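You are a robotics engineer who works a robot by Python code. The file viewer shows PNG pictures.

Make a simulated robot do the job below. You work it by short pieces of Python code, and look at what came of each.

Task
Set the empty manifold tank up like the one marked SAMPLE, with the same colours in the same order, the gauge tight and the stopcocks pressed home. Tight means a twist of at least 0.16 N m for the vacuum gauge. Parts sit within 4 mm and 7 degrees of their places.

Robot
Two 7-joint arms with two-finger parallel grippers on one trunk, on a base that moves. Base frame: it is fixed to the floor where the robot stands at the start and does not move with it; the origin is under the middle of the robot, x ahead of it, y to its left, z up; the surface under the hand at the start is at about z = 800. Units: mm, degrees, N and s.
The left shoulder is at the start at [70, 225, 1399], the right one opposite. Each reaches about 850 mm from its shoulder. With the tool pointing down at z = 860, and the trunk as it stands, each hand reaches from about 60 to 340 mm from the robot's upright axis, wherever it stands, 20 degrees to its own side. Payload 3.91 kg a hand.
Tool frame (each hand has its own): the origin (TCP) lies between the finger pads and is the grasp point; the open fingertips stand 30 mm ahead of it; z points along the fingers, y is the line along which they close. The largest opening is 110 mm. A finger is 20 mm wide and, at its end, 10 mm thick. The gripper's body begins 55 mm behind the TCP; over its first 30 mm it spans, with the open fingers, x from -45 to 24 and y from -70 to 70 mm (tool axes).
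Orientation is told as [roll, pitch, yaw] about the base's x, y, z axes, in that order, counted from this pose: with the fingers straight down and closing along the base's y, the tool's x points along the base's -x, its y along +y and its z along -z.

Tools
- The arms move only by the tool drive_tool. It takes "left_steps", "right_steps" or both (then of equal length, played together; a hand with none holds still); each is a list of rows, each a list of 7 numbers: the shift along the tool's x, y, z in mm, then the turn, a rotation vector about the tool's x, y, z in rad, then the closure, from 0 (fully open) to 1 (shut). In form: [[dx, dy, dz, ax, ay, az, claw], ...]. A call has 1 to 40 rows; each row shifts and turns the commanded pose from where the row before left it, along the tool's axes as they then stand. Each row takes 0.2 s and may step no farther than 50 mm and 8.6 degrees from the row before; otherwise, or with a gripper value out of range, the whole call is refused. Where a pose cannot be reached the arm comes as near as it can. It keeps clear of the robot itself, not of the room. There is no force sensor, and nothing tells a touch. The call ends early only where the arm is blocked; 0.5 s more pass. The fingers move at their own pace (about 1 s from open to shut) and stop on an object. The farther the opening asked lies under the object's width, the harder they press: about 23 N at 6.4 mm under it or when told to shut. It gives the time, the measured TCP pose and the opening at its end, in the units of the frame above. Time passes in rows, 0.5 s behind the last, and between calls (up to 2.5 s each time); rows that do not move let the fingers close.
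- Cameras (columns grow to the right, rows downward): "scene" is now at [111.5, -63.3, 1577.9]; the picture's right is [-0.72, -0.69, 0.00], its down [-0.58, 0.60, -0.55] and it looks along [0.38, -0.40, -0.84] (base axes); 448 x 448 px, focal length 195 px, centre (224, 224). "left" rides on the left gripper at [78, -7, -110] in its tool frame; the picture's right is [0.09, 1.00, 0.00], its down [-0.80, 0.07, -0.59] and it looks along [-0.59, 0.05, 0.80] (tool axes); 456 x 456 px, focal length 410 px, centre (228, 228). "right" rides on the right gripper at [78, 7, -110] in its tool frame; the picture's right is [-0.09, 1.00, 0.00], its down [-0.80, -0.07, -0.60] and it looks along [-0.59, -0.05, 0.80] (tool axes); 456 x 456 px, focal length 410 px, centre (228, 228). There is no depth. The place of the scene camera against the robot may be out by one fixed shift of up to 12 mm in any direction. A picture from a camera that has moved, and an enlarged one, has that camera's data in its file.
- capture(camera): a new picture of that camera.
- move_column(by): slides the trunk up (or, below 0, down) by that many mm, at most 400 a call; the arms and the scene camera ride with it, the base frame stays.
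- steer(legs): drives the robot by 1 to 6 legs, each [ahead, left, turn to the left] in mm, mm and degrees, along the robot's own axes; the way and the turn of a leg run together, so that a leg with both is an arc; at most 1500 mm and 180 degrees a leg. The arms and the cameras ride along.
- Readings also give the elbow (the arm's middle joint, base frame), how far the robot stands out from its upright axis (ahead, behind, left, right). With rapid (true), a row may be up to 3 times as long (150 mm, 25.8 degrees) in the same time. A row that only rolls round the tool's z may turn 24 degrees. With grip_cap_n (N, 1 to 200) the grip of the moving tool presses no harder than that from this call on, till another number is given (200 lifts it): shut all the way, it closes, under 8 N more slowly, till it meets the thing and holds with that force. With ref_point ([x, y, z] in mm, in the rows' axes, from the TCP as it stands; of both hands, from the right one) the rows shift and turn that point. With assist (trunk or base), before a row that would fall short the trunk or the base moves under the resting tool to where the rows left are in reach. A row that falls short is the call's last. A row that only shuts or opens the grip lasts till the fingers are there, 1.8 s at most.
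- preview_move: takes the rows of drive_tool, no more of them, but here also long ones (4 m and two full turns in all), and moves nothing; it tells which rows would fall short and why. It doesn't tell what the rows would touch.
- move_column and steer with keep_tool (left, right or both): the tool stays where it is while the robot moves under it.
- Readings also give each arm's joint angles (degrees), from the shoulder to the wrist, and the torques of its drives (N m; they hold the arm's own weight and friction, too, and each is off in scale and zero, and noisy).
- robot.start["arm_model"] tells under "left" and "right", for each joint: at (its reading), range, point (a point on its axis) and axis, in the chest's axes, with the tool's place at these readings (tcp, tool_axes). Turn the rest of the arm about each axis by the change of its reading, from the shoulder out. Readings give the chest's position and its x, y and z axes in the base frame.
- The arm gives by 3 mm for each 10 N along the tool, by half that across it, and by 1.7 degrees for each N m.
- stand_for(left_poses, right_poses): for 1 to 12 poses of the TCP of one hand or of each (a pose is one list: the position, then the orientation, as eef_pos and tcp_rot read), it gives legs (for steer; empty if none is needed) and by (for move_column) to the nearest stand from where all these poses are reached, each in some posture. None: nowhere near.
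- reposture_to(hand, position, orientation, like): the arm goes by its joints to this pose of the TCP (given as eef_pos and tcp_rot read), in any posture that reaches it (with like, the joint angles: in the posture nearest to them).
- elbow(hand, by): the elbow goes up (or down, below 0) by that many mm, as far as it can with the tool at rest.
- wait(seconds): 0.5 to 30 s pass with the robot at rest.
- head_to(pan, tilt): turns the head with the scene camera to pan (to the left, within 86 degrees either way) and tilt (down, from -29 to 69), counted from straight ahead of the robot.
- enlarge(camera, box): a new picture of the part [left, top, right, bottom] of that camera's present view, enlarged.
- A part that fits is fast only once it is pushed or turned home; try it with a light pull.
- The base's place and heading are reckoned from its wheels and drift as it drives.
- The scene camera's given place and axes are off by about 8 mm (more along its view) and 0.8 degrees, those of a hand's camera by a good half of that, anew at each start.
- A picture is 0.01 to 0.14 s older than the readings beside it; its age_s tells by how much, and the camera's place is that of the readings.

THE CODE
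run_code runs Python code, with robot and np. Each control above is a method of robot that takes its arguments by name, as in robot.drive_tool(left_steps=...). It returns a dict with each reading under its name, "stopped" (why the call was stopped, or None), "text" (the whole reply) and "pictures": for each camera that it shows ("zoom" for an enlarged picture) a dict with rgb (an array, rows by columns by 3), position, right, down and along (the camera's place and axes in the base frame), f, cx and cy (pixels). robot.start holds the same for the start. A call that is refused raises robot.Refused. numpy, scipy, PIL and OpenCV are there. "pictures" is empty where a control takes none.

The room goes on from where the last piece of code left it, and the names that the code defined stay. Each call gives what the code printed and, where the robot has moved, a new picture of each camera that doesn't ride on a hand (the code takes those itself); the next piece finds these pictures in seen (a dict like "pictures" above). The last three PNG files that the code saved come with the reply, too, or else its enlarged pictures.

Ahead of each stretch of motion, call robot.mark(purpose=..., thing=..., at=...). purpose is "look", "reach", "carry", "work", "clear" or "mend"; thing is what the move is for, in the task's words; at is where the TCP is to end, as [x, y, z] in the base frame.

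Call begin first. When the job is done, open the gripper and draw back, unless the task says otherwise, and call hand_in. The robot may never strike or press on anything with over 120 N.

Request:
begin()

```text
The code runs in /workdir/runs/start0.
time: 0.0
left_eef_pos: [371.2, -58.2, 1044.1]
left_tcp_rot: [0.0, 0.1, -0.1]
left_opening: 110.0
left_joint angles: [8.8, -5.7, -45.0, 103.6, 5.3, -113.8, 40.4]
left_joint torques: [9.06, -8.22, 0.3, 7.77, 0.0, -0.04, -0.01]
left_elbow: [129.8, 179.9, 1106.1]
right_eef_pos: [344.4, -380.5, 1160.0]
right_tcp_rot: [0.1, 0.2, 0.0]
right_opening: 110.0
right_joint angles: [-2.3, 114.9, -5.5, 127.8, -68.2, 14.7, 130.0]
right_joint torques: [4.73, 14.68, 5.12, -1.38, -0.03, 0.01, 0.04]
right_elbow: [95.5, -497.9, 1518.3]
trunk travel left (down, up): [-894.0, 46.0]
robot x, y, heading: [2.4, 1.3, -0.0]
stands out: [423.0, 265.0, 283.0, 581.0]
chest position: [2.7, -2.7, 1397.8]
chest axes: [[1.0, 0.0, -0.0026], [0.0, 1.0, 0.0021], [0.0026, -0.0021, 1.0]]
head pan, tilt: [-46.2, 56.5]
at 0 s; pictures: scene
```

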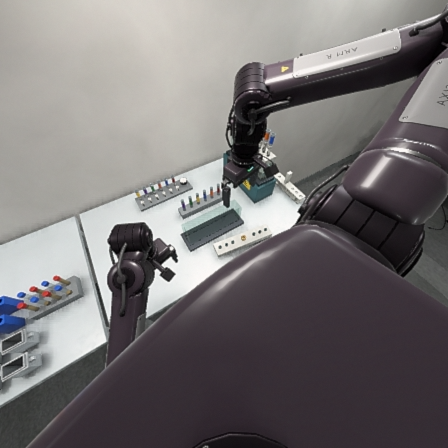

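```python
print(robot.start.keys())
print(robot.start['arm_model'])
p=robot.start['pictures']['scene']
print({k:v for k,v in p.items() if k!='rgb'})
r=robot.enlarge(camera='scene',box=[120,120,320,320])
print(r['text'])
r=robot.enlarge(camera='scene',box=[125,160,225,260])
r=robot.enlarge(camera='scene',box=[175,170,285,280])
```

```text
dict_keys(['stopped', 'text', 'time', 'left_eef_pos', 'left_tcp_rot', 'left_opening', 'left_joint angles', 'left_joint torques', 'left_elbow', 'right_eef_pos', 'right_tcp_rot', 'right_opening', 'right_joint angles', 'right_joint torques', 'right_elbow', 'trunk travel left (down, up)', 'robot x, y, heading', 'stands out', 'chest position', 'chest axes', 'head pan, tilt', 'pictures', 'arm_model'])
{'left': {'at': [8.76, -5.74, -45.04, 103.59, 5.34, -113.81, 40.41], 'range': [[-66.0, 170.0], [-23.0, 147.0], [-147.0, 147.0], [2.0, 144.0], [-84.0, 84.0], [-115.0, 115.0], [-172.0, 172.0]], 'point': [[66.3, 158.0, 0.0], [66.3, 228.0, -0.1], [80.2, 218.8, -88.6], [126.3, 183.3, -291.3], [312.6, -10.1, -193.6], [364.7, -54.5, -163.0], [364.9, -54.7, -218.0]], 'axis': [[0.0, -1.0, 0.0021], [0.9879, 0.0003, 0.1549], [-0.1541, 0.1022, 0.9828], [-0.71, -0.7031, -0.0382], [-0.3113, 0.2647, 0.9127], [-0.6482, -0.7615, -0.0002], [-0.0042, 0.0033, 1.0]], 'slides': [False, False, False, False, False, False, False], 'tcp': [365.5, -55.1, -353.0], 'tool_axes': [[-1.0, 0.0, -0.0042], [0.0, 1.0, -0.0033], [0.0042, -0.0033, -1.0]]}, 'right': {'at': [-2.32, 114.91, -5.5, 127.83, -68.19, 14.66, 130.03], 'range': [[-66.0, 170.0], [-23.0, 147.0], [-147.0, 147.0], [2.0, 144.0], [-84.0, 84.0], [-115.0, 115.0], [-172.0, 172.0]], 'point': [[66.3, -152.0, 0.7], [66.3, -222.0, 0.8], [67.8, -303.6, 38.9], [90.9, -494.6, 125.2], [323.7, -360.2, 28.4], [336.2, -375.0, -44.0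], [336.5, -375.1, -99.0]], 'axis': [[0.0, -1.0, 0.0021], [-0.9993, 0.0001, 0.0378], [0.0159, -0.9061, 0.4228], [0.1299, 0.4212, 0.8976], [0.6206, -0.7406, 0.2577], [0.7662, 0.6426, 0.0015], [0.0042, -0.0027, -1.0]], 'slides': [False, False, False, False, False, False, False], 'tcp': [337.0, -375.5, -234.0], 'tool_axes': [[-1.0, 0.0008, -0.0042], [0.0008, 1.0, -0.0027], [0.0042, -0.0027, -1.0]]}}
{'position': array([ 111.5,  -63.3, 1577.9]), 'right': array([-7.223e-01, -6.916e-01,  4.000e-04]), 'down': array([-0.5781,  0.6034, -0.5492]), 'along': array([ 0.3796, -0.3969, -0.8357]), 'f': 195.0, 'cx': 224.0, 'cy': 224.0, 'age_s': 0.087}
2.24 times; it has an f, cx and cy of its own
at 0 s; pictures: 002_zoom.png, 003_zoom.png, 004_zoom.png
```

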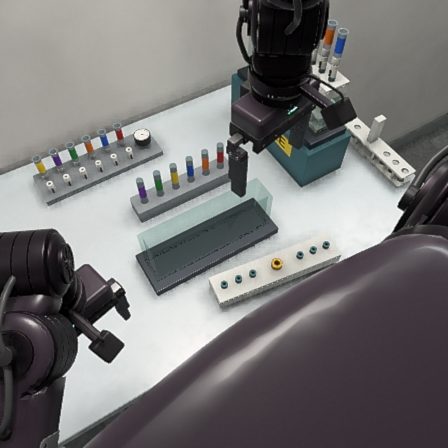

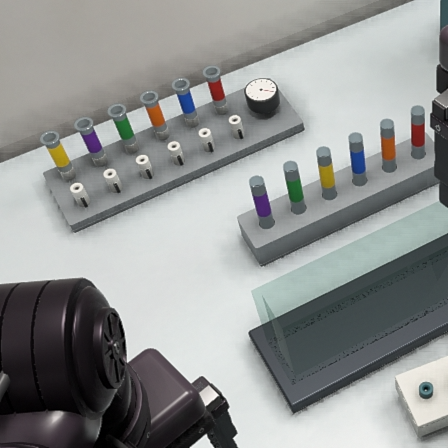

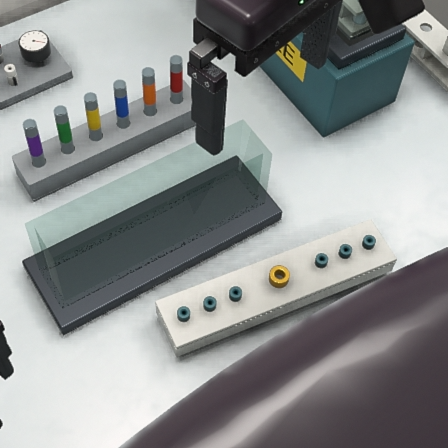

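```python
r=robot.enlarge(camera='scene',box=[220,120,320,220])
r=robot.enlarge(camera='scene',box=[240,120,300,180])
r=robot.enlarge(camera='scene',box=[0,260,140,400])
```

```text
at 0 s; pictures: 005_zoom.png, 006_zoom.png, 007_zoom.png
```

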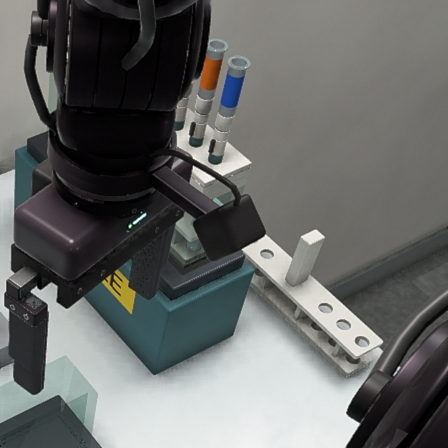

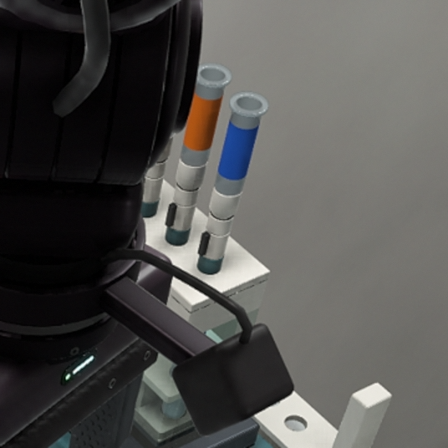

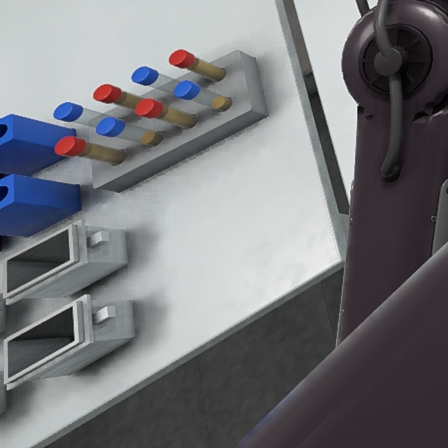

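```python
from PIL import Image
def save(p,name,scale=2):
    im=Image.fromarray(p['rgb'].astype(np.uint8))
    if scale!=1: im=im.resize((int(im.width*scale),int(im.height*scale)),Image.LANCZOS)
    im.save(name)
def info(p): print({k:(np.round(v,4).tolist() if isinstance(v,np.ndarray) else v) for k,v in p.items() if k!='rgb'})
L0=robot.capture(camera='left')['pictures']['left']; R0=robot.capture(camera='right')['pictures']['right']
info(L0);info(R0)
save(L0,'L0.png');save(R0,'R0.png')
```

```text
{'position': [291.6, -65.5, 1152.4], 'right': [-0.0873, 0.9962, 0.0001], 'down': [0.8014, 0.0702, 0.594], 'along': [0.5918, 0.0519, -0.8045], 'f': 410.2, 'cx': 228.0, 'cy': 228.0, 'age_s': 0.083}
{'position': [264.4, -372.8, 1271.2], 'right': [0.0901, 0.996, 0.0025], 'down': [0.8008, -0.0739, 0.5943], 'along': [0.592, -0.0516, -0.8043], 'f': 410.2, 'cx': 228.0, 'cy': 228.0, 'age_s': 0.081}
at 0 s; pictures: L0.png, R0.png
```

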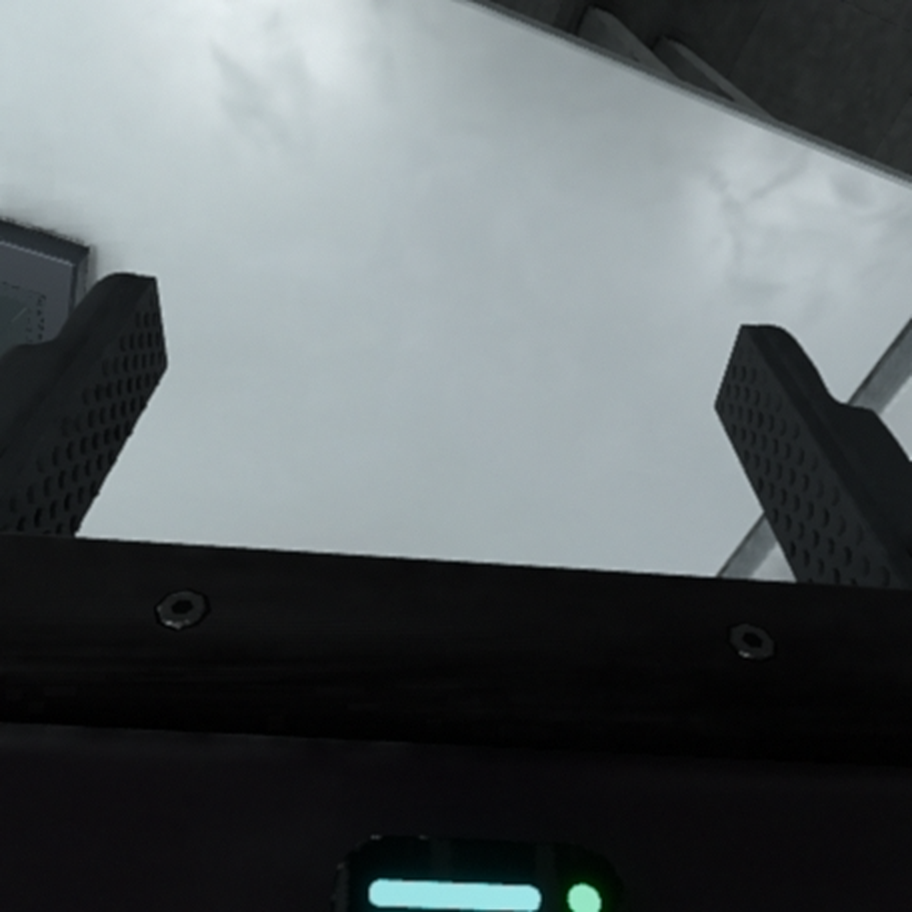

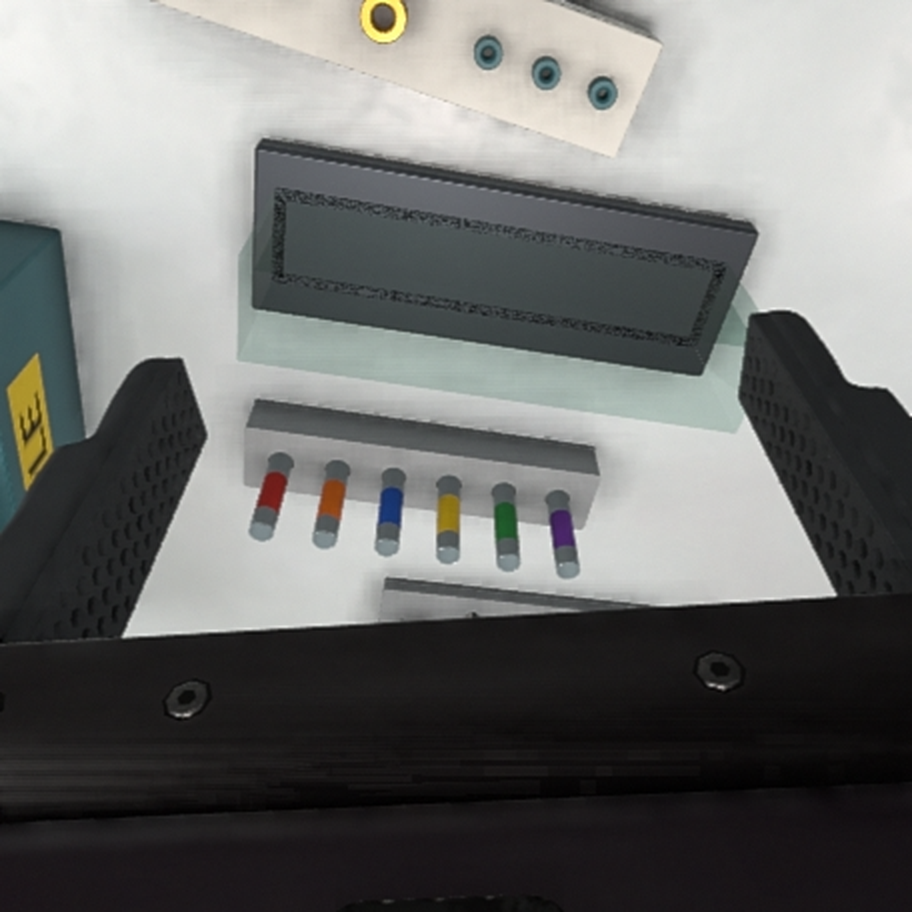

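```python
from scipy.spatial.transform import Rotation as Rot
import cv2
np.set_printoptions(precision=1,suppress=True,linewidth=150)
def ray(p,u,v):
    d=np.array(p['along'])+np.array(p['right'])*(u-p['cx'])/p['f']+np.array(p['down'])*(v-p['cy'])/p['f']
    return np.array(p['position'],float),d/np.linalg.norm(d)
def onz(p,u,v,z):
    o,d=ray(p,u,v); return o+d*(z-o[2])/d[2]
def proj(p,X):
    X=np.atleast_2d(np.array(X,float))-np.array(p['position'])
    a=X@np.array(p['along'])
    return np.stack([p['cx']+p['f']*(X@np.array(p['right']))/a,p['cy']+p['f']*(X@np.array(p['down']))/a],1)
def tri(*obs):
    A=np.zeros((3,3));b=np.zeros(3);rs=[]
    for p,u,v in obs:
        o,d=ray(p,u,v);M=np.eye(3)-np.outer(d,d);A+=M;b+=M@o;rs.append((o,M))
    X=np.linalg.solve(A,b)
    return X,[round(float(np.linalg.norm(M@(X-o))),1) for o,M in rs]
S0=robot.start['pictures']['scene']
def zoom(cam,box):
    return robot.enlarge(camera=cam,box=box)['pictures']['zoom']
Z1=zoom('scene',[125,160,225,260]);Z2=zoom('scene',[175,170,285,280]);Z3=zoom('scene',[220,120,320,220])
info(Z2)
print('gauge port',tri((Z2,279,273),(R0,384/2,18/2)))
for a,b in [((183,312),(602,92)),((209,302),(546,73)),((235,292),(488,52))]:
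    print('port',tri((Z2,*a),(R0,b[0]/2,b[1]/2)))
print('lid corner',tri((Z2,156,301),(R0,614/2,157/2)),tri((Z2,176,346),(R0,662/2,42/2)))
print('base corner',tri((Z2,62,325),(R0,757/2,232/2)),tri((Z2,23,264),(R0,703/2,375/2)),tri((Z2,282,211),(R0,258/2,150/2)))
print('glass corner',tri((Z2,25,225),(R0,737/2,432/2)),tri((Z2,245,121),(R0,238/2,359/2)))
for a,b in [((30,123),(567,568)),((60,110),(508,561)),((90,97),(448,553)),((120,84),(387,546)),((148,71),(325,538)),((176,59),(262,530))]:
    print('tube',tri((Z2,*a),(R0,b[0]/2,b[1]/2)))
for n,uv in dict(t1=(75,232),t2=(304,130)).items(): print(n,onz(Z1,*uv,800))
for n,uv in dict(ped=(157,374),ped2=(235,333),rack=(348,378),rack2=(380,358)).items(): print(n,onz(Z3,*uv,800))
for n,uv in dict(c1=(80,213),c2=(108,341),c3=(222,158),c4=(305,200)).items(): print(n,onz(S0,*uv,800))
```

```text
{'position': [111.5, -63.3, 1577.9], 'right': [-0.7223, -0.6916, 0.0004], 'down': [-0.5781, 0.6034, -0.5492], 'along': [0.3796, -0.3969, -0.8357], 'f': 794.2, 'cx': 199.6, 'cy': 219.9, 'age_s': 0.087}
gauge port (array([ 323.1, -406.1,  878.3]), [4.1, 4.1])
port (array([ 365.4, -311.3,  866.4]), [5.2, 5.2])
port (array([ 354.3, -337. ,  867.6]), [4.9, 4.9])
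port (array([ 342.6, -362.6,  869.9]), [4.8, 4.8])
lid corner (array([ 397.9, -303.9,  857. ]), [4.5, 4.5]) (array([ 347.9, -283. ,  858. ]), [4.8, 4.8])
base corner (array([ 451.6, -223. ,  842.1]), [6.1, 6.1]) (array([ 543.4, -242.7,  833.4]), [4.1, 4.1]) (array([ 378.8, -479. ,  854.3]), [4.2, 4.2])
glass corner (array([ 522.3, -249.5,  925.2]), [4.3, 4.3]) (array([ 452.6, -492.9,  931.6]), [4.0, 4.0])
tube (array([ 624.7, -338.1,  915. ]), [6.5, 6.5])
tube (array([ 617.1, -373.5,  913.2]), [6.3, 6.3])
tube (array([ 608. , -409.3,  912.4]), [6.4, 6.4])
tube (array([ 597.4, -444.8,  913.8]), [6.2, 6.2])
tube (array([ 590. , -481.3,  911.8]), [6.7, 6.7])
tube (array([ 581.7, -517.9,  909.9]), [6.6, 6.6])
t1 [ 810.8 -202.   800. ]
t2 [ 743.1 -479.8  800. ]
ped [ 436.9 -633.8  800. ]
ped2 [ 409.4 -746.6  800. ]
rack [ 275.8 -780.   800. ]
rack2 [ 265.1 -831.5  800. ]
c1 [1025.3   13.8  800. ]
c2 [420.1 188.  800. ]
c3 [ 809.  -774.4  800. ]
c4 [ 264.2 -831.6  800. ]
at 0 s; pictures: 010_zoom.png, 011_zoom.png, 012_zoom.png
```

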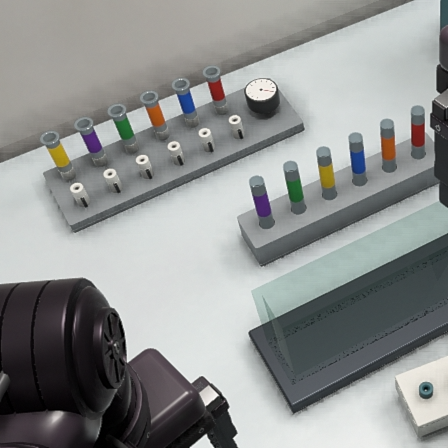

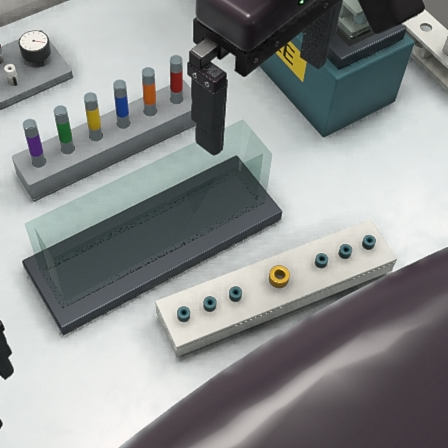

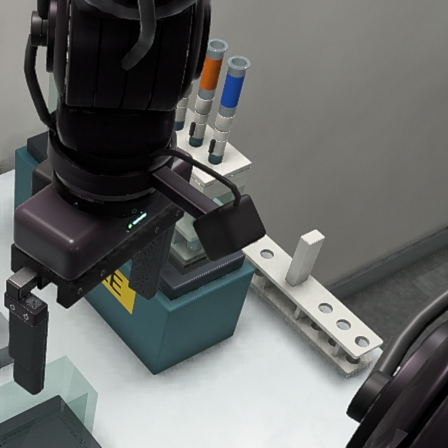

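```python
for uv in [(470,2),(640,68),(780,125),(910,182)]: print('front edge',onz(L0,uv[0]/2,uv[1]/2,800))
for uv in [(912,318),(722,572)]: print('left edge',onz(L0,uv[0]/2,uv[1]/2,800))
print('tank base corner',tri((L0,88/2,250/2),(R0,757/2,232/2)), tri((L0,88/2,250/2),(Z2,62,325)))
Za=zoom('scene',[262,158,318,214]);Zb=zoom('scene',[130,165,200,215]);Zc=zoom('scene',[280,120,448,288])
```

```text
front edge [337.3 -56.2 800. ]
front edge [354.3  13.1 800. ]
front edge [370.6  75.2 800. ]
front edge [388.5 138.2 800. ]
left edge [450.8 165.9 800. ]
left edge [622.6 122.7 800. ]
tank base corner (array([ 452.1, -214.3,  810.2]), [5.8, 5.8]) (array([ 481.9, -238.1,  761.7]), [13.0, 13.0])
at 0 s; pictures: 013_zoom.png, 014_zoom.png, 015_zoom.png
```

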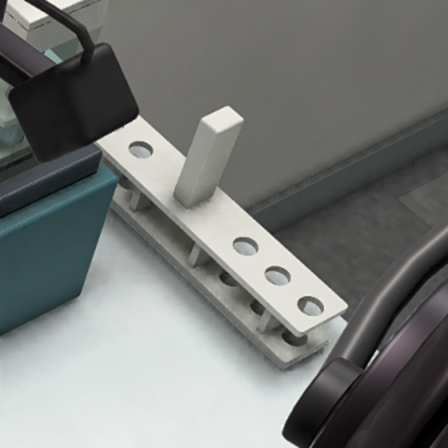

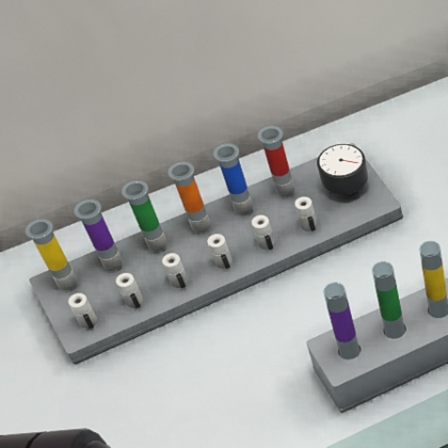

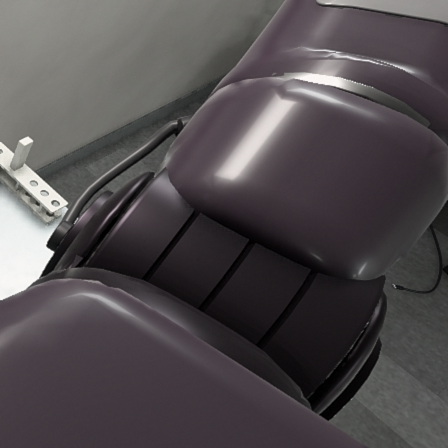

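```python
r=robot.capture(camera='right'); print(r['text']); print(r.keys()); info(r['pictures']['right'])
AM=robot.start['arm_model']
def fk(hand,q,full=False):
    m=AM[hand];R=np.eye(3);t=np.zeros(3);pts=[]
    for i in range(7):
        a=np.array(m['axis'][i]);a=a/np.linalg.norm(a);p=np.array(m['point'][i])
        pts.append(R@p+t)
        Ri=Rot.from_rotvec(a*np.radians(q[i]-m['at'][i])).as_matrix()
        t=t+R@(p-Ri@p);R=R@Ri
    T=R@np.array(m['tcp'])+t;A=R@np.array(m['tool_axes']).T
    return (T,A,pts) if full else (T,A)
for h in ['left','right']:
    T,A,pts=fk(h,[0,0,0,0,0,0,0],True);print(h,T,np.round(A,2),np.array(pts))
R0M=np.diag([-1.,1,-1])
def rpy2R(rpy): return Rot.from_euler('xyz',rpy,degrees=True).as_matrix()@R0M
def R2rpy(R): return Rot.from_matrix(R@R0M.T).as_euler('xyz',degrees=True)
Zl=zoom('left',[260,0,456,196])
Zs=zoom('scene',[0,300,148,448])
```

```text
taken
dict_keys(['stopped', 'text', 'taken', 'pictures'])
{'position': [264.4, -372.8, 1271.2], 'right': [0.0901, 0.996, 0.0025], 'down': [0.8008, -0.0739, 0.5943], 'along': [0.592, -0.0516, -0.8043], 'f': 410.2, 'cx': 228.0, 'cy': 228.0, 'age_s': 0.081}
left [  68.5  226.1 -850.1] [[-1.  0.  0.]
 [ 0.  1. -0.]
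 [-0. -0. -1.]] [[  66.3  158.     0. ]
 [  66.3  228.    -0.1]
 [  66.6  227.8  -90.2]
 [  87.1  227.4 -300. ]
 [  67.8  226.8 -585.1]
 [  68.   226.6 -660.1]
 [  68.1  226.4 -715.1]]
right [  68.4 -223.9 -849.1] [[-1.  0.  0.]
 [ 0.  1. -0.]
 [-0. -0. -1.]] [[  66.3 -152.     0.7]
 [  66.3 -222.     0.8]
 [  66.6 -222.2  -89.3]
 [  87.1 -222.7 -299.1]
 [  67.9 -223.3 -584.2]
 [  68.  -223.4 -659.1]
 [  68.1 -223.6 -714.1]]
at 0 s; pictures: 017_zoom.png, 018_zoom.png
```

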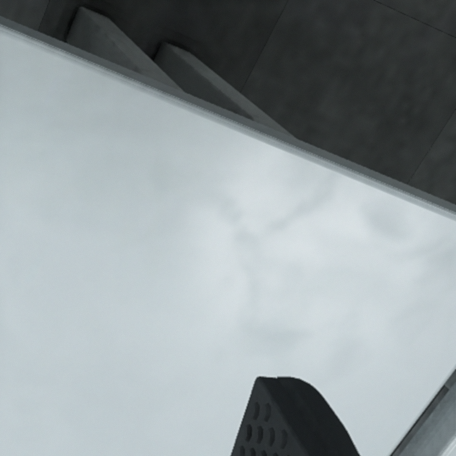

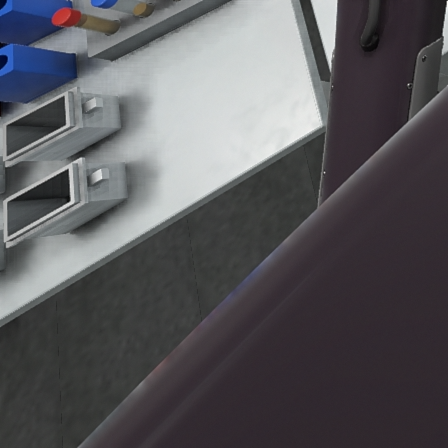

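```python
ST=dict(robot.start)
def upd(r):
    for k,v in r.items():
        if k not in('pictures','text'): ST[k]=v
    return r
def pose(hand): return np.array(ST[hand+'_eef_pos'],float),rpy2R(ST[hand+'_tcp_rot'])
def rows_from(P0,R0_,plist):
    rows=[];P,R=P0,R0_
    for (Pn,Rn,c) in plist:
        d=R.T@(np.array(Pn)-P);a=Rot.from_matrix(R.T@Rn).as_rotvec()
        rows.append([*map(float,d),*map(float,a),float(c)]);P,R=np.array(Pn,float),Rn
    return rows
P,R=pose('left')
pl=[([330,60,900],R,0),([300,60,760],R,0)]+[([x,20,760],R,0) for x in range(280,-40,-20)]
r=robot.preview_move(left_steps=rows_from(P,R,pl));print(r['text'])
```

```text
left hand would fall short: row 15, 16, 17, 18 (row 15: the arm would meet the robot's body; short by 10.0 mm and 0.0 degrees; no clear posture reaches the last pose from here; it does with the base -71.0 mm ahead and 71.0 to the left; it does with the tool turned by [0.0, 30.0, 0.0] degrees about the base axes; with assist the robot looks for a place from which the rows are in reach)
at 0 s; pictures: scene
```

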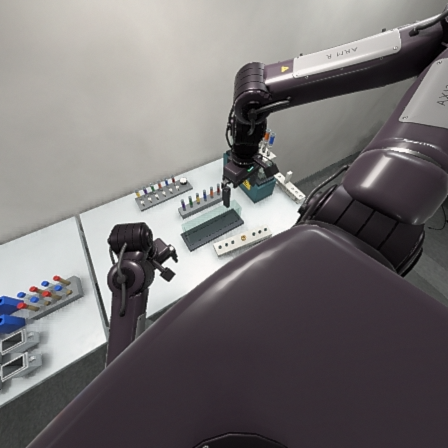

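```python
import re
def prev(hand,pl,P0=None,R0_=None):
    P,R=pose(hand)
    r=robot.preview_move(**{hand+'_steps':rows_from(P,R,pl)});return r['text']
P,R=pose('left')
for z in [820,870,920,970,1020]:
    xs=list(range(300,-60,-20))
    pl=[([330,60,z],R,0)]+[([x,20,z],R,0) for x in xs]
    t=prev('left',pl)
    m=re.search(r'\(row (\d+): ([^;]*);([^;]*)',t)
    print(z,xs[int(m.group(1))-2] if m else None,m.group(2,3) if m else t)
# fingers pointing back at the robot
Rb=rpy2R([0,60,0])
for z in [900,1000,1050,1100,1150]:
    xs=list(range(260,-120,-20))
    pl=[([330,100,z],rpy2R([60,0,-60]),1)]+[([x,0,z],rpy2R([-80,0,-50]),1) for x in xs]
    pl[0]=([330,100,z],rpy2R([-60,0,-30]),1)
    t=prev('left',pl)
    m=re.search(r'\(row (\d+): ([^;]*);([^;]*)',t)
    print(z,int(m.group(1)),xs[int(m.group(1))-2] if m else None,m.group(2,3) if m else t)
print(rpy2R([-80,0,-50]))
```

```text
820 40 ("the arm would meet the robot's body", ' short by 5.0 mm and 0.0 degrees')
870 40 ("the arm would meet the robot's body", ' short by 5.0 mm and 0.0 degrees')
920 40 ("the arm would meet the robot's body", ' short by 6.0 mm and 0.0 degrees')
970 40 ("the arm would meet the robot's body", ' short by 8.0 mm and 0.0 degrees')
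1020 220 ("the arm would meet the robot's body", ' short by 17.0 mm and 0.0 degrees')
900 1 -100 ("the arm would meet the robot's body", ' short by 189.0 mm and 58.0 degrees')
1000 1 -100 ("the arm would meet the robot's body", ' short by 148.0 mm and 58.0 degrees')
1050 1 -100 ("the arm would meet the robot's body", ' short by 144.0 mm and 59.0 degrees')
1100 1 -100 ("the arm would meet the robot's body", ' short by 152.0 mm and 59.0 degrees')
1150 1 -100 ("the arm would meet the robot's body", ' short by 173.0 mm and 59.0 degrees')
[[-0.6  0.1 -0.8]
 [ 0.8  0.1 -0.6]
 [ 0.  -1.  -0.2]]
at 0 s; pictures: scene
```

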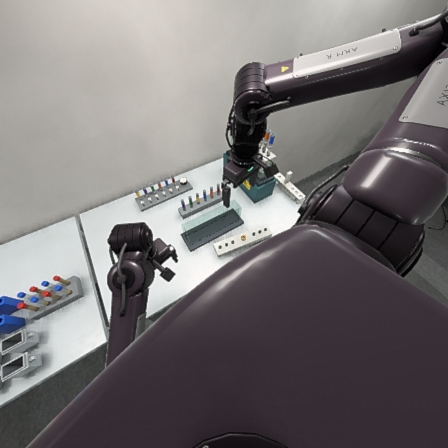

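```python
from scipy.optimize import least_squares
AX={h:[np.array(a)/np.linalg.norm(a) for a in AM[h]['axis']] for h in AM}
def rod(a,th):
    K=np.array([[0,-a[2],a[1]],[a[2],0,-a[0]],[-a[1],a[0],0]]);return np.eye(3)+np.sin(th)*K+(1-np.cos(th))*K@K
def fkj(hand,q):
    m=AM[hand];R=np.eye(3);t=np.zeros(3);pts=[];axs=[]
    for i in range(7):
        a=AX[hand][i];p=np.array(m['point'][i])
        pts.append(R@p+t);axs.append(R@a)
        Ri=rod(a,np.radians(q[i]-m['at'][i]));t=t+R@(p-Ri@p);R=R@Ri
    T=R@np.array(m['tcp'])+t;A=R@np.array(m['tool_axes']).T
    J=np.array([np.r_[np.cross(a,T-p),a*200] for a,p in zip(axs,pts)]).T*np.pi/180
    return T,A,pts,J
RNG=np.array(AM['left']['range'])
def ik(hand,P,R,q0,margin=4,it=60):
    q=np.array(q0,float);lo=RNG[:,0]+margin;hi=RNG[:,1]-margin
    for k in range(it):
        T,A,pts,J=fkj(hand,q)
        e=np.r_[P-T,Rot.from_matrix(R@A.T).as_rotvec()*200]
        if np.linalg.norm(e)<0.5: break
        if np.linalg.norm(e)>80: e=e*80/np.linalg.norm(e)
        Jc=J.copy()
        for _ in range(3):
            dq=Jc.T@np.linalg.solve(Jc@Jc.T+0.05*np.eye(6),e)
            bad=((q+dq<lo)&(q<=lo+1e-6))|((q+dq>hi)&(q>=hi-1e-6))
            if not bad.any(): break
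            Jc[:,bad]=0
        q=np.clip(q+dq,lo,hi)
    T,A,pts,J=fkj(hand,q)
    return q,np.linalg.norm(np.r_[P-T,Rot.from_matrix(R@A.T).as_rotvec()*200]),pts
rs=np.random.RandomState(0)
def ikall(hand,P,R,n=10):
    out=[]
    for k in range(n):
        q0=np.array([rs.uniform(-20,90),rs.uniform(0,120),rs.uniform(-90,90),rs.uniform(30,130),rs.uniform(-60,60),rs.uniform(-100,40),rs.uniform(-120,120)])
        q,e,pts=ik(hand,np.array(P,float),R,q0)
        if e<1.5: out.append((q,pts[3],min((q-RNG[:,0]).min(),(RNG[:,1]-q).min())))
    return out
for dz in [-380,-320,-260,-200,-140]:
    line=[]
    for x in [200,260,320,380,440,500,560,620,660,690,715]:
        o=ikall('left',[x,130,dz],rpy2R([0,0,-90]),6)+ikall('left',[x,130,dz],rpy2R([0,0,0]),4)
        line.append('%d:%s'%(x,'%d'%max(a[2] for a in o) if o else '-'))
    print(dz,line)
```

```text
-380 ['200:4', '260:7', '320:4', '380:9', '440:12', '500:6', '560:10', '620:18', '660:16', '690:12', '715:-']
-320 ['200:-', '260:4', '320:11', '380:6', '440:8', '500:5', '560:4', '620:8', '660:14', '690:14', '715:-']
-260 ['200:-', '260:-', '320:8', '380:7', '440:12', '500:4', '560:9', '620:4', '660:9', '690:13', '715:12']
-200 ['200:-', '260:-', '320:7', '380:19', '440:5', '500:6', '560:-', '620:4', '660:4', '690:7', '715:15']
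-140 ['200:-', '260:-', '320:8', '380:16', '440:-', '500:4', '560:5', '620:4', '660:-', '690:4', '715:12']
at 0 s; pictures: none, as the robot has not moved
```

```python
robot.mark(purpose='reach',thing='white tube rack (stand in front of the manifold tank)',at=[225,-790,1160])
r=upd(robot.steer(legs=[[20,-337,-14.8]]));print(r['text'])
r=upd(robot.head_to(pan=-5,tilt=48));print(r['text'])
```

```text
time: 3.2
left_eef_pos: [315.4, -491.5, 1043.6]
left_tcp_rot: [0.2, 0.0, -15.2]
left_opening: 110.0
left_joint angles: [8.8, -5.8, -45.2, 103.6, 5.4, -114.0, 40.5]
left_joint torques: [9.33, -7.42, 0.86, 7.72, 0.01, 0.06, -0.05]
left_elbow: [147.4, -195.5, 1108.4]
right_eef_pos: [204.8, -793.5, 1160.9]
right_tcp_rot: [0.2, -0.1, -15.2]
right_opening: 110.0
right_joint angles: [-1.9, 115.7, -6.2, 128.0, -67.4, 15.1, 130.1]
right_joint torques: [4.61, 15.11, 5.34, -1.37, 0.04, 0.03, 0.09]
right_elbow: [-63.0, -842.7, 1524.6]
trunk travel left (down, up): [-893.0, 47.0]
robot x, y, heading: [-26.2, -333.5, -15.0]
stands out: [422.0, 265.0, 282.0, 581.0]
chest position: [-23.8, -341.2, 1398.1]
chest axes: [[0.9654, -0.2607, -0.0016], [0.2607, 0.9654, 0.003], [0.0008, -0.0034, 1.0]]
head pan, tilt: [-46.2, 56.5]
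time: 4.7
left_eef_pos: [317.2, -491.6, 1042.7]
left_tcp_rot: [0.1, 0.1, -15.2]
left_opening: 110.0
left_joint angles: [8.8, -5.8, -45.1, 103.6, 5.4, -114.0, 40.5]
left_joint torques: [9.02, -8.3, 0.53, 7.68, 0.0, -0.04, -0.06]
left_elbow: [147.4, -195.5, 1108.4]
right_eef_pos: [207.3, -793.1, 1161.2]
right_tcp_rot: [0.1, 0.1, -15.1]
right_opening: 110.0
right_joint angles: [-2.4, 115.7, -5.8, 127.9, -67.3, 15.1, 130.2]
right_joint torques: [4.3, 14.75, 5.48, -1.51, 0.02, 0.0, 0.08]
right_elbow: [-63.2, -838.6, 1526.1]
trunk travel left (down, up): [-893.0, 47.0]
robot x, y, heading: [-26.3, -333.4, -15.0]
stands out: [423.0, 265.0, 283.0, 579.0]
chest position: [-23.2, -340.1, 1397.1]
chest axes: [[0.9655, -0.2605, -0.0026], [0.2605, 0.9655, 0.0022], [0.0019, -0.0028, 1.0]]
head pan, tilt: [-4.9, 48.0]
at 5 s; pictures: scene
```

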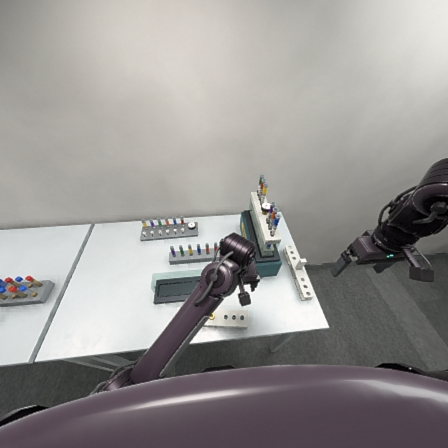

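```python
S1=robot.capture(camera='scene')['pictures']['scene'];info(S1)
Z4=zoom('scene',[215,170,325,280]);Z5=zoom('scene',[235,170,305,240]);Z6=zoom('scene',[230,210,300,280])
```

```text
{'position': [114.2, -385.6, 1590.6], 'right': [-0.3424, -0.9396, -0.0019], 'down': [-0.6992, 0.2562, -0.6675], 'along': [0.6277, -0.2272, -0.7446], 'f': 195.0, 'cx': 224.0, 'cy': 224.0, 'age_s': 0.097}
at 5 s; pictures: 036_zoom.png, 037_zoom.png, 038_zoom.png
```

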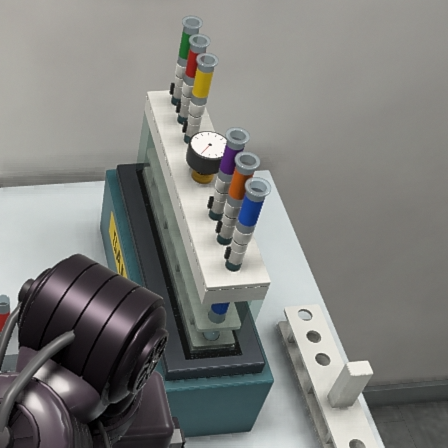

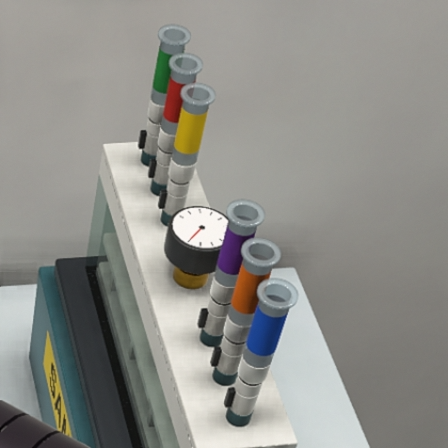

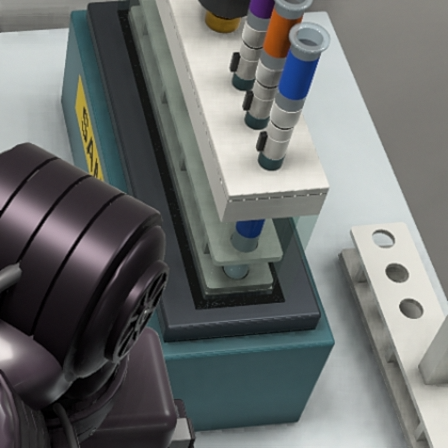

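```python
def cap(cam):
    p=robot.capture(camera=cam)['pictures'][cam]
    if cam!='scene': p['tcp']=pose(cam)
    p['cam']=cam
    return p
L1=cap('left');R1=cap('right');info(L1);info(R1)
save(L1,'L1.png');save(R1,'R1.png')
```

```text
{'position': [239.7, -475.4, 1152.5], 'right': [0.1731, 0.985, 0.0023], 'down': [0.7928, -0.1407, 0.593], 'along': [0.5844, -0.1009, -0.8052], 'f': 410.2, 'cx': 228.0, 'cy': 228.0, 'age_s': 0.092, 'tcp': (array([ 317.2, -491.6, 1042.7]), array([[-1. ,  0.3, -0. ],
       [ 0.3,  1. ,  0. ],
       [ 0. ,  0. , -1. ]])), 'cam': 'left'}
{'position': [132.4, -766.5, 1272.8], 'right': [0.3448, 0.9386, 0.0016], 'down': [0.7548, -0.2782, 0.594], 'along': [0.558, -0.2036, -0.8045], 'f': 410.2, 'cx': 228.0, 'cy': 228.0, 'age_s': 0.09, 'tcp': (array([ 207.3, -793.1, 1161.2]), array([[-1. ,  0.3, -0. ],
       [ 0.3,  1. ,  0. ],
       [ 0. ,  0. , -1. ]])), 'cam': 'right'}
at 5 s; pictures: L1.png, R1.png
```

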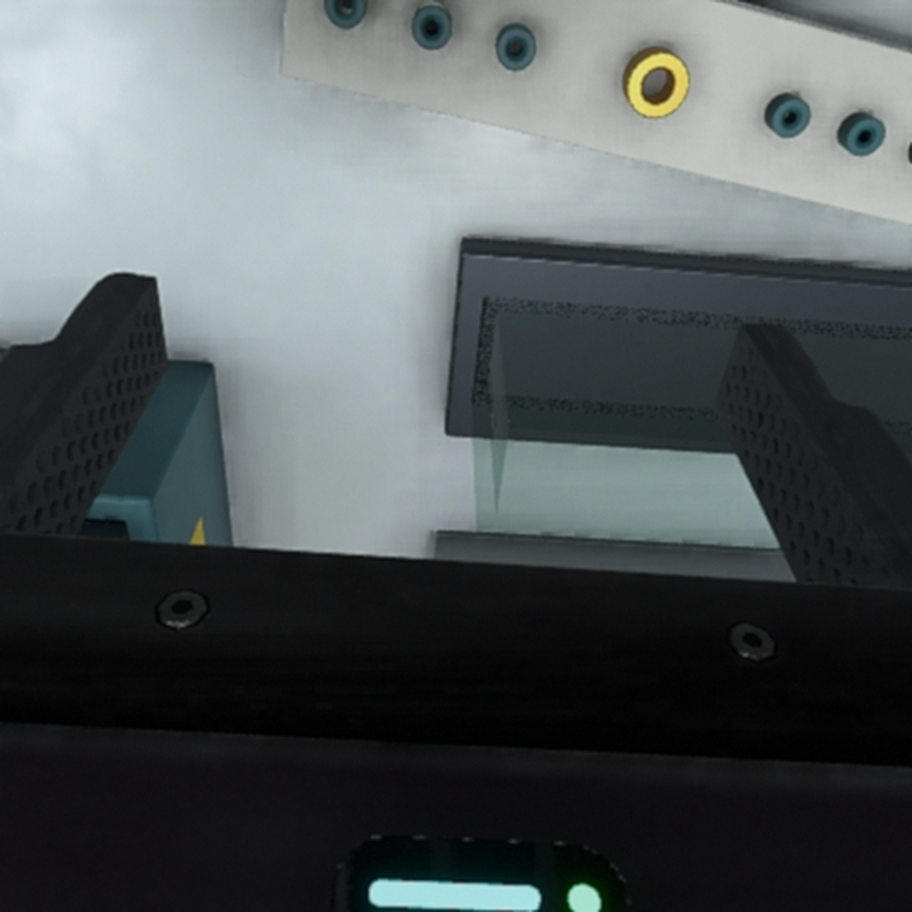

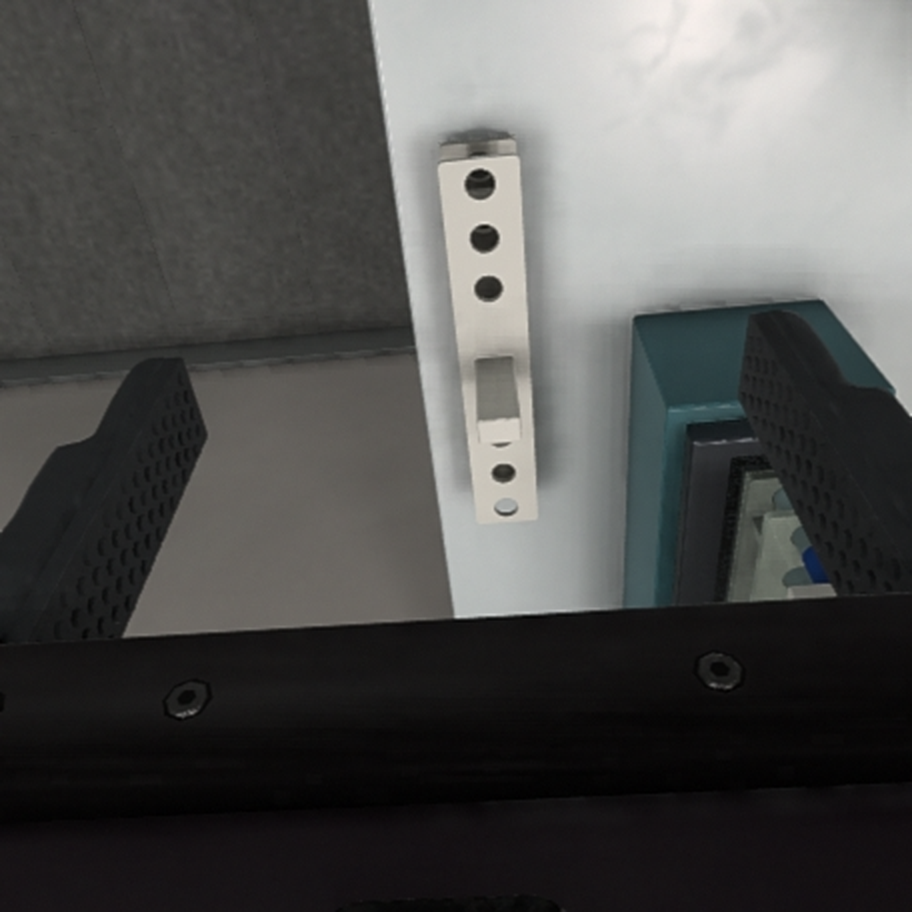

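```python
import time, pickle
def hires(cam,box=None,k=3):
    W=448 if cam=='scene' else 456
    s=W/k
    if box is None: box=[0,0,W,W if cam=='scene' else 304]
    nx=int(np.ceil((box[2]-box[0])/s-1e-6));ny=int(np.ceil((box[3]-box[1])/s-1e-6))
    l0=min(box[0],W-nx*s);t0=min(box[1],W-ny*s)
    img=np.zeros((ny*W,nx*W,3),np.uint8);first=None
    for j in range(ny):
        for i in range(nx):
            z=robot.enlarge(camera=cam,box=[l0+i*s,t0+j*s,l0+(i+1)*s,t0+(j+1)*s])['pictures']['zoom']
            img[j*W:(j+1)*W,i*W:(i+1)*W]=z['rgb']
            if first is None: first=dict(z)
    first['rgb']=img;first['cam']=cam
    if cam!='scene': first['tcp']=pose(cam)
    return first
t0=time.time()
HR1=hires('right',[152,0,456,304],3);HL1=hires('left',None,3);HS1=hires('scene',[112,170,336,338],4)
print(time.time()-t0);info(HS1)
save(HR1,'a.png',1);save(HL1,'b.png',1);save(HS1,'c.png',1)
```

```text
13.170772790908813
{'position': [114.2, -385.6, 1590.6], 'right': [-0.3424, -0.9396, -0.0019], 'down': [-0.6992, 0.2562, -0.6675], 'along': [0.6277, -0.2272, -0.7446], 'f': 780.0, 'cx': 448.0, 'cy': 216.0, 'age_s': 0.097, 'cam': 'scene'}
at 5 s; pictures: a.png, b.png, c.png
```

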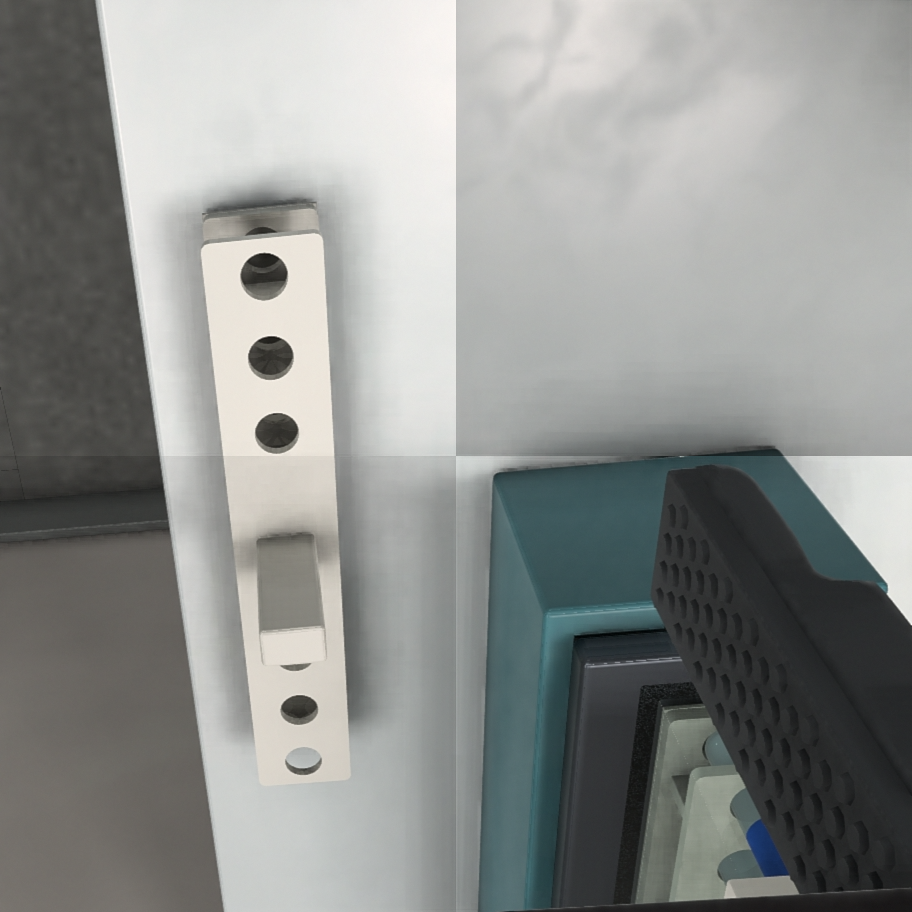

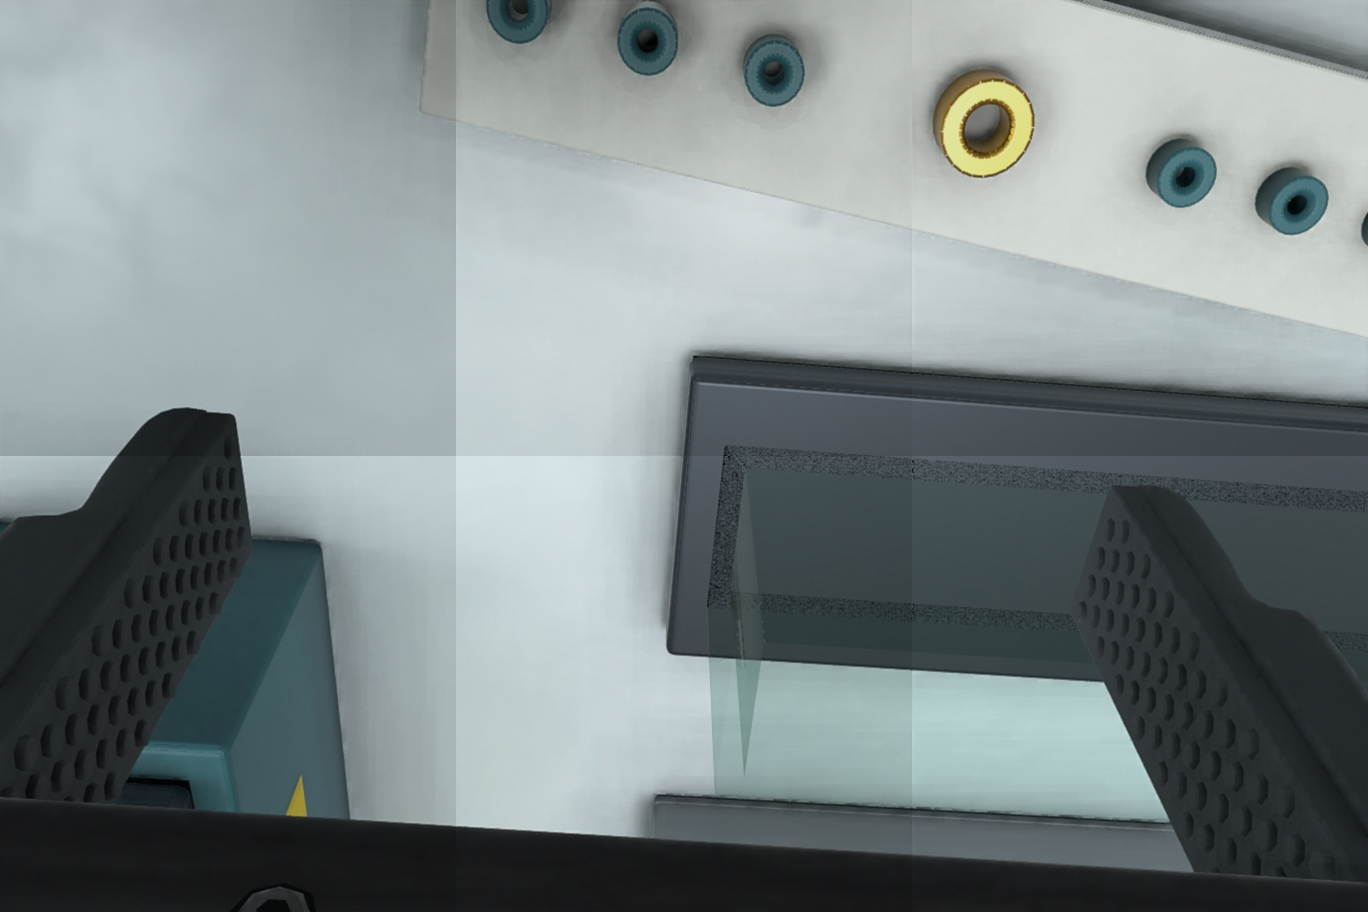

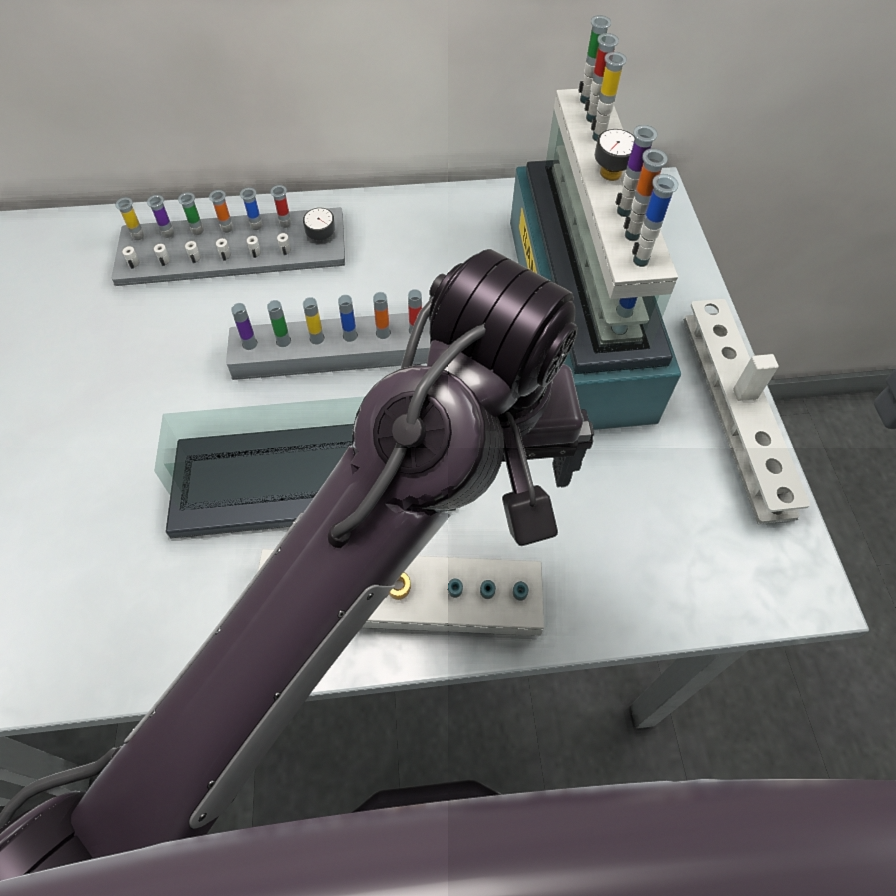

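```python
def overlay(p,items,name=None,scale=1,crop=None):
    img=p['rgb'].copy()
    x0=y0=0
    if crop is not None:
        x0,y0=int(crop[0]),int(crop[1]);img=img[y0:int(crop[3]),x0:int(crop[2])]
    img=cv2.resize(img,None,fx=scale,fy=scale,interpolation=cv2.INTER_CUBIC)
    for it in items:
        pts,col=it[0],it[1]
        uv=(proj(p,pts)-[x0,y0])*scale-0.5
        if len(uv)==1 or (len(it)>2 and it[2]=='pts'):
            for q in uv:
                if np.abs(q).max()<1e4: cv2.drawMarker(img,tuple(int(round(a)) for a in q),col,cv2.MARKER_CROSS,9,1)
        else:
            cv2.polylines(img,[np.clip(np.round(uv*16),-1e6,1e6).astype(np.int32)],False,col,1,cv2.LINE_AA,4)
    if name: Image.fromarray(img).save(name)
    return img
def gam(img,g=0.5): return (255*(img/255.)**g).astype(np.uint8)
FT={}
for cam,boxes in dict(left=[[25,125,101,201],[345,150,421,226]],right=[[40,165,116,241],[355,145,431,221]]).items():
    ims=[]
    for s,b in zip('-+',boxes):
        z=zoom(cam,b);z['tcp']=pose(cam);z['cam']=cam;FT[cam+s]=z
        P,R=pose(cam);y=-55 if s=='-' else 55
        L=np.array([[10,y,-10],[10,y,30],[-10,y,30],[-10,y,-10]])@R.T+P
        zz=dict(z);zz['rgb']=gam(z['rgb'])
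        ims.append(overlay(zz,[(L,(255,0,0))]))
    Image.fromarray(np.hstack(ims)).save('f_%s.png'%cam)
for cam,p in [('left',L1),('right',R1)]:
    P,R=pose(cam);print(cam,R.T@(p['position']-P),np.round(R.T@p['right'],4).tolist(),np.round(R.T@p['down'],4).tolist(),np.round(R.T@p['along'],4).tolist())
```

```text
left [  79.2   -4.5 -109.7] [0.0912, 0.9959, -0.0004] [-0.8009, 0.0731, -0.5943] [-0.5918, 0.0544, 0.8043]
right [  79.4    6.4 -111.5] [-0.0884, 0.996, -0.0] [-0.8002, -0.0709, -0.5955] [-0.5932, -0.0526, 0.8034]
at 5 s; pictures: f_left.png, f_right.png
```

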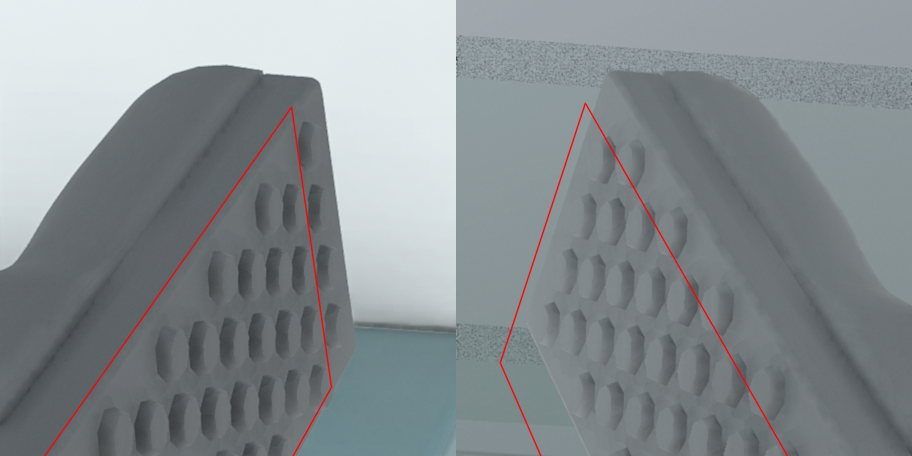

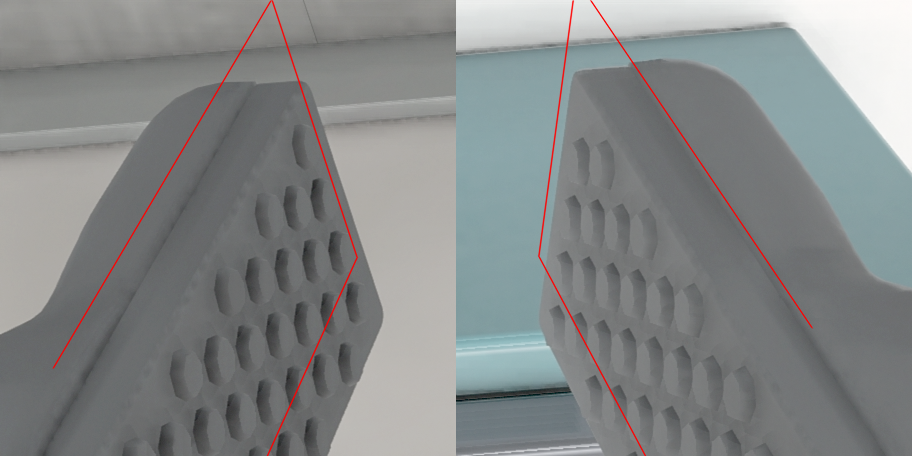

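```python
for i in range(3):
    r=upd(robot.wait(seconds=0.5))
    for cam in['left','right']:
        p=cap(cam);P,R=pose(cam)
        print(cam,P,ST[cam+'_tcp_rot'],p['position'],R.T@(p['position']-P),np.round(R.T@p['right'],4).tolist(),np.round(R.T@p['along'],4).tolist())
print(ST['chest position'],ST['robot x, y, heading'])
```

```text
left [ 317.3 -491.6 1042.8] [0.1, 0.1, -15.2] [ 239.8 -475.4 1152.5] [  79.2   -4.5 -109.6] [0.0913, 0.9959, -0.0003] [-0.5918, 0.0544, 0.8043]
right [ 207.3 -793.1 1161.1] [0.1, 0.1, -15.1] [ 132.4 -766.5 1272.8] [  79.4    6.4 -111.6] [-0.0885, 0.996, 0.0002] [-0.5929, -0.0528, 0.8035]
left [ 317.4 -491.6 1042.8] [0.1, 0.1, -15.2] [ 239.9 -475.4 1152.5] [  79.2   -4.5 -109.6] [0.0913, 0.9959, -0.0002] [-0.5918, 0.0544, 0.8043]
right [ 207.4 -793.1 1161.2] [0.1, 0.1, -15.1] [ 132.5 -766.4 1272.8] [  79.5    6.5 -111.5] [-0.0884, 0.996, 0.0002] [-0.593, -0.0528, 0.8034]
left [ 317.4 -491.6 1042.8] [0.1, 0.1, -15.2] [ 239.9 -475.4 1152.5] [  79.2   -4.5 -109.6] [0.0913, 0.9959, -0.0002] [-0.5918, 0.0544, 0.8043]
right [ 207.4 -793.1 1161.2] [0.1, 0.1, -15.1] [ 132.5 -766.5 1272.8] [  79.4    6.4 -111.5] [-0.0884, 0.996, 0.0002] [-0.593, -0.0528, 0.8034]
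[-23.1, -340.1, 1397.1] [-26.3, -333.5, -15.0]
at 6 s; pictures: scene
```

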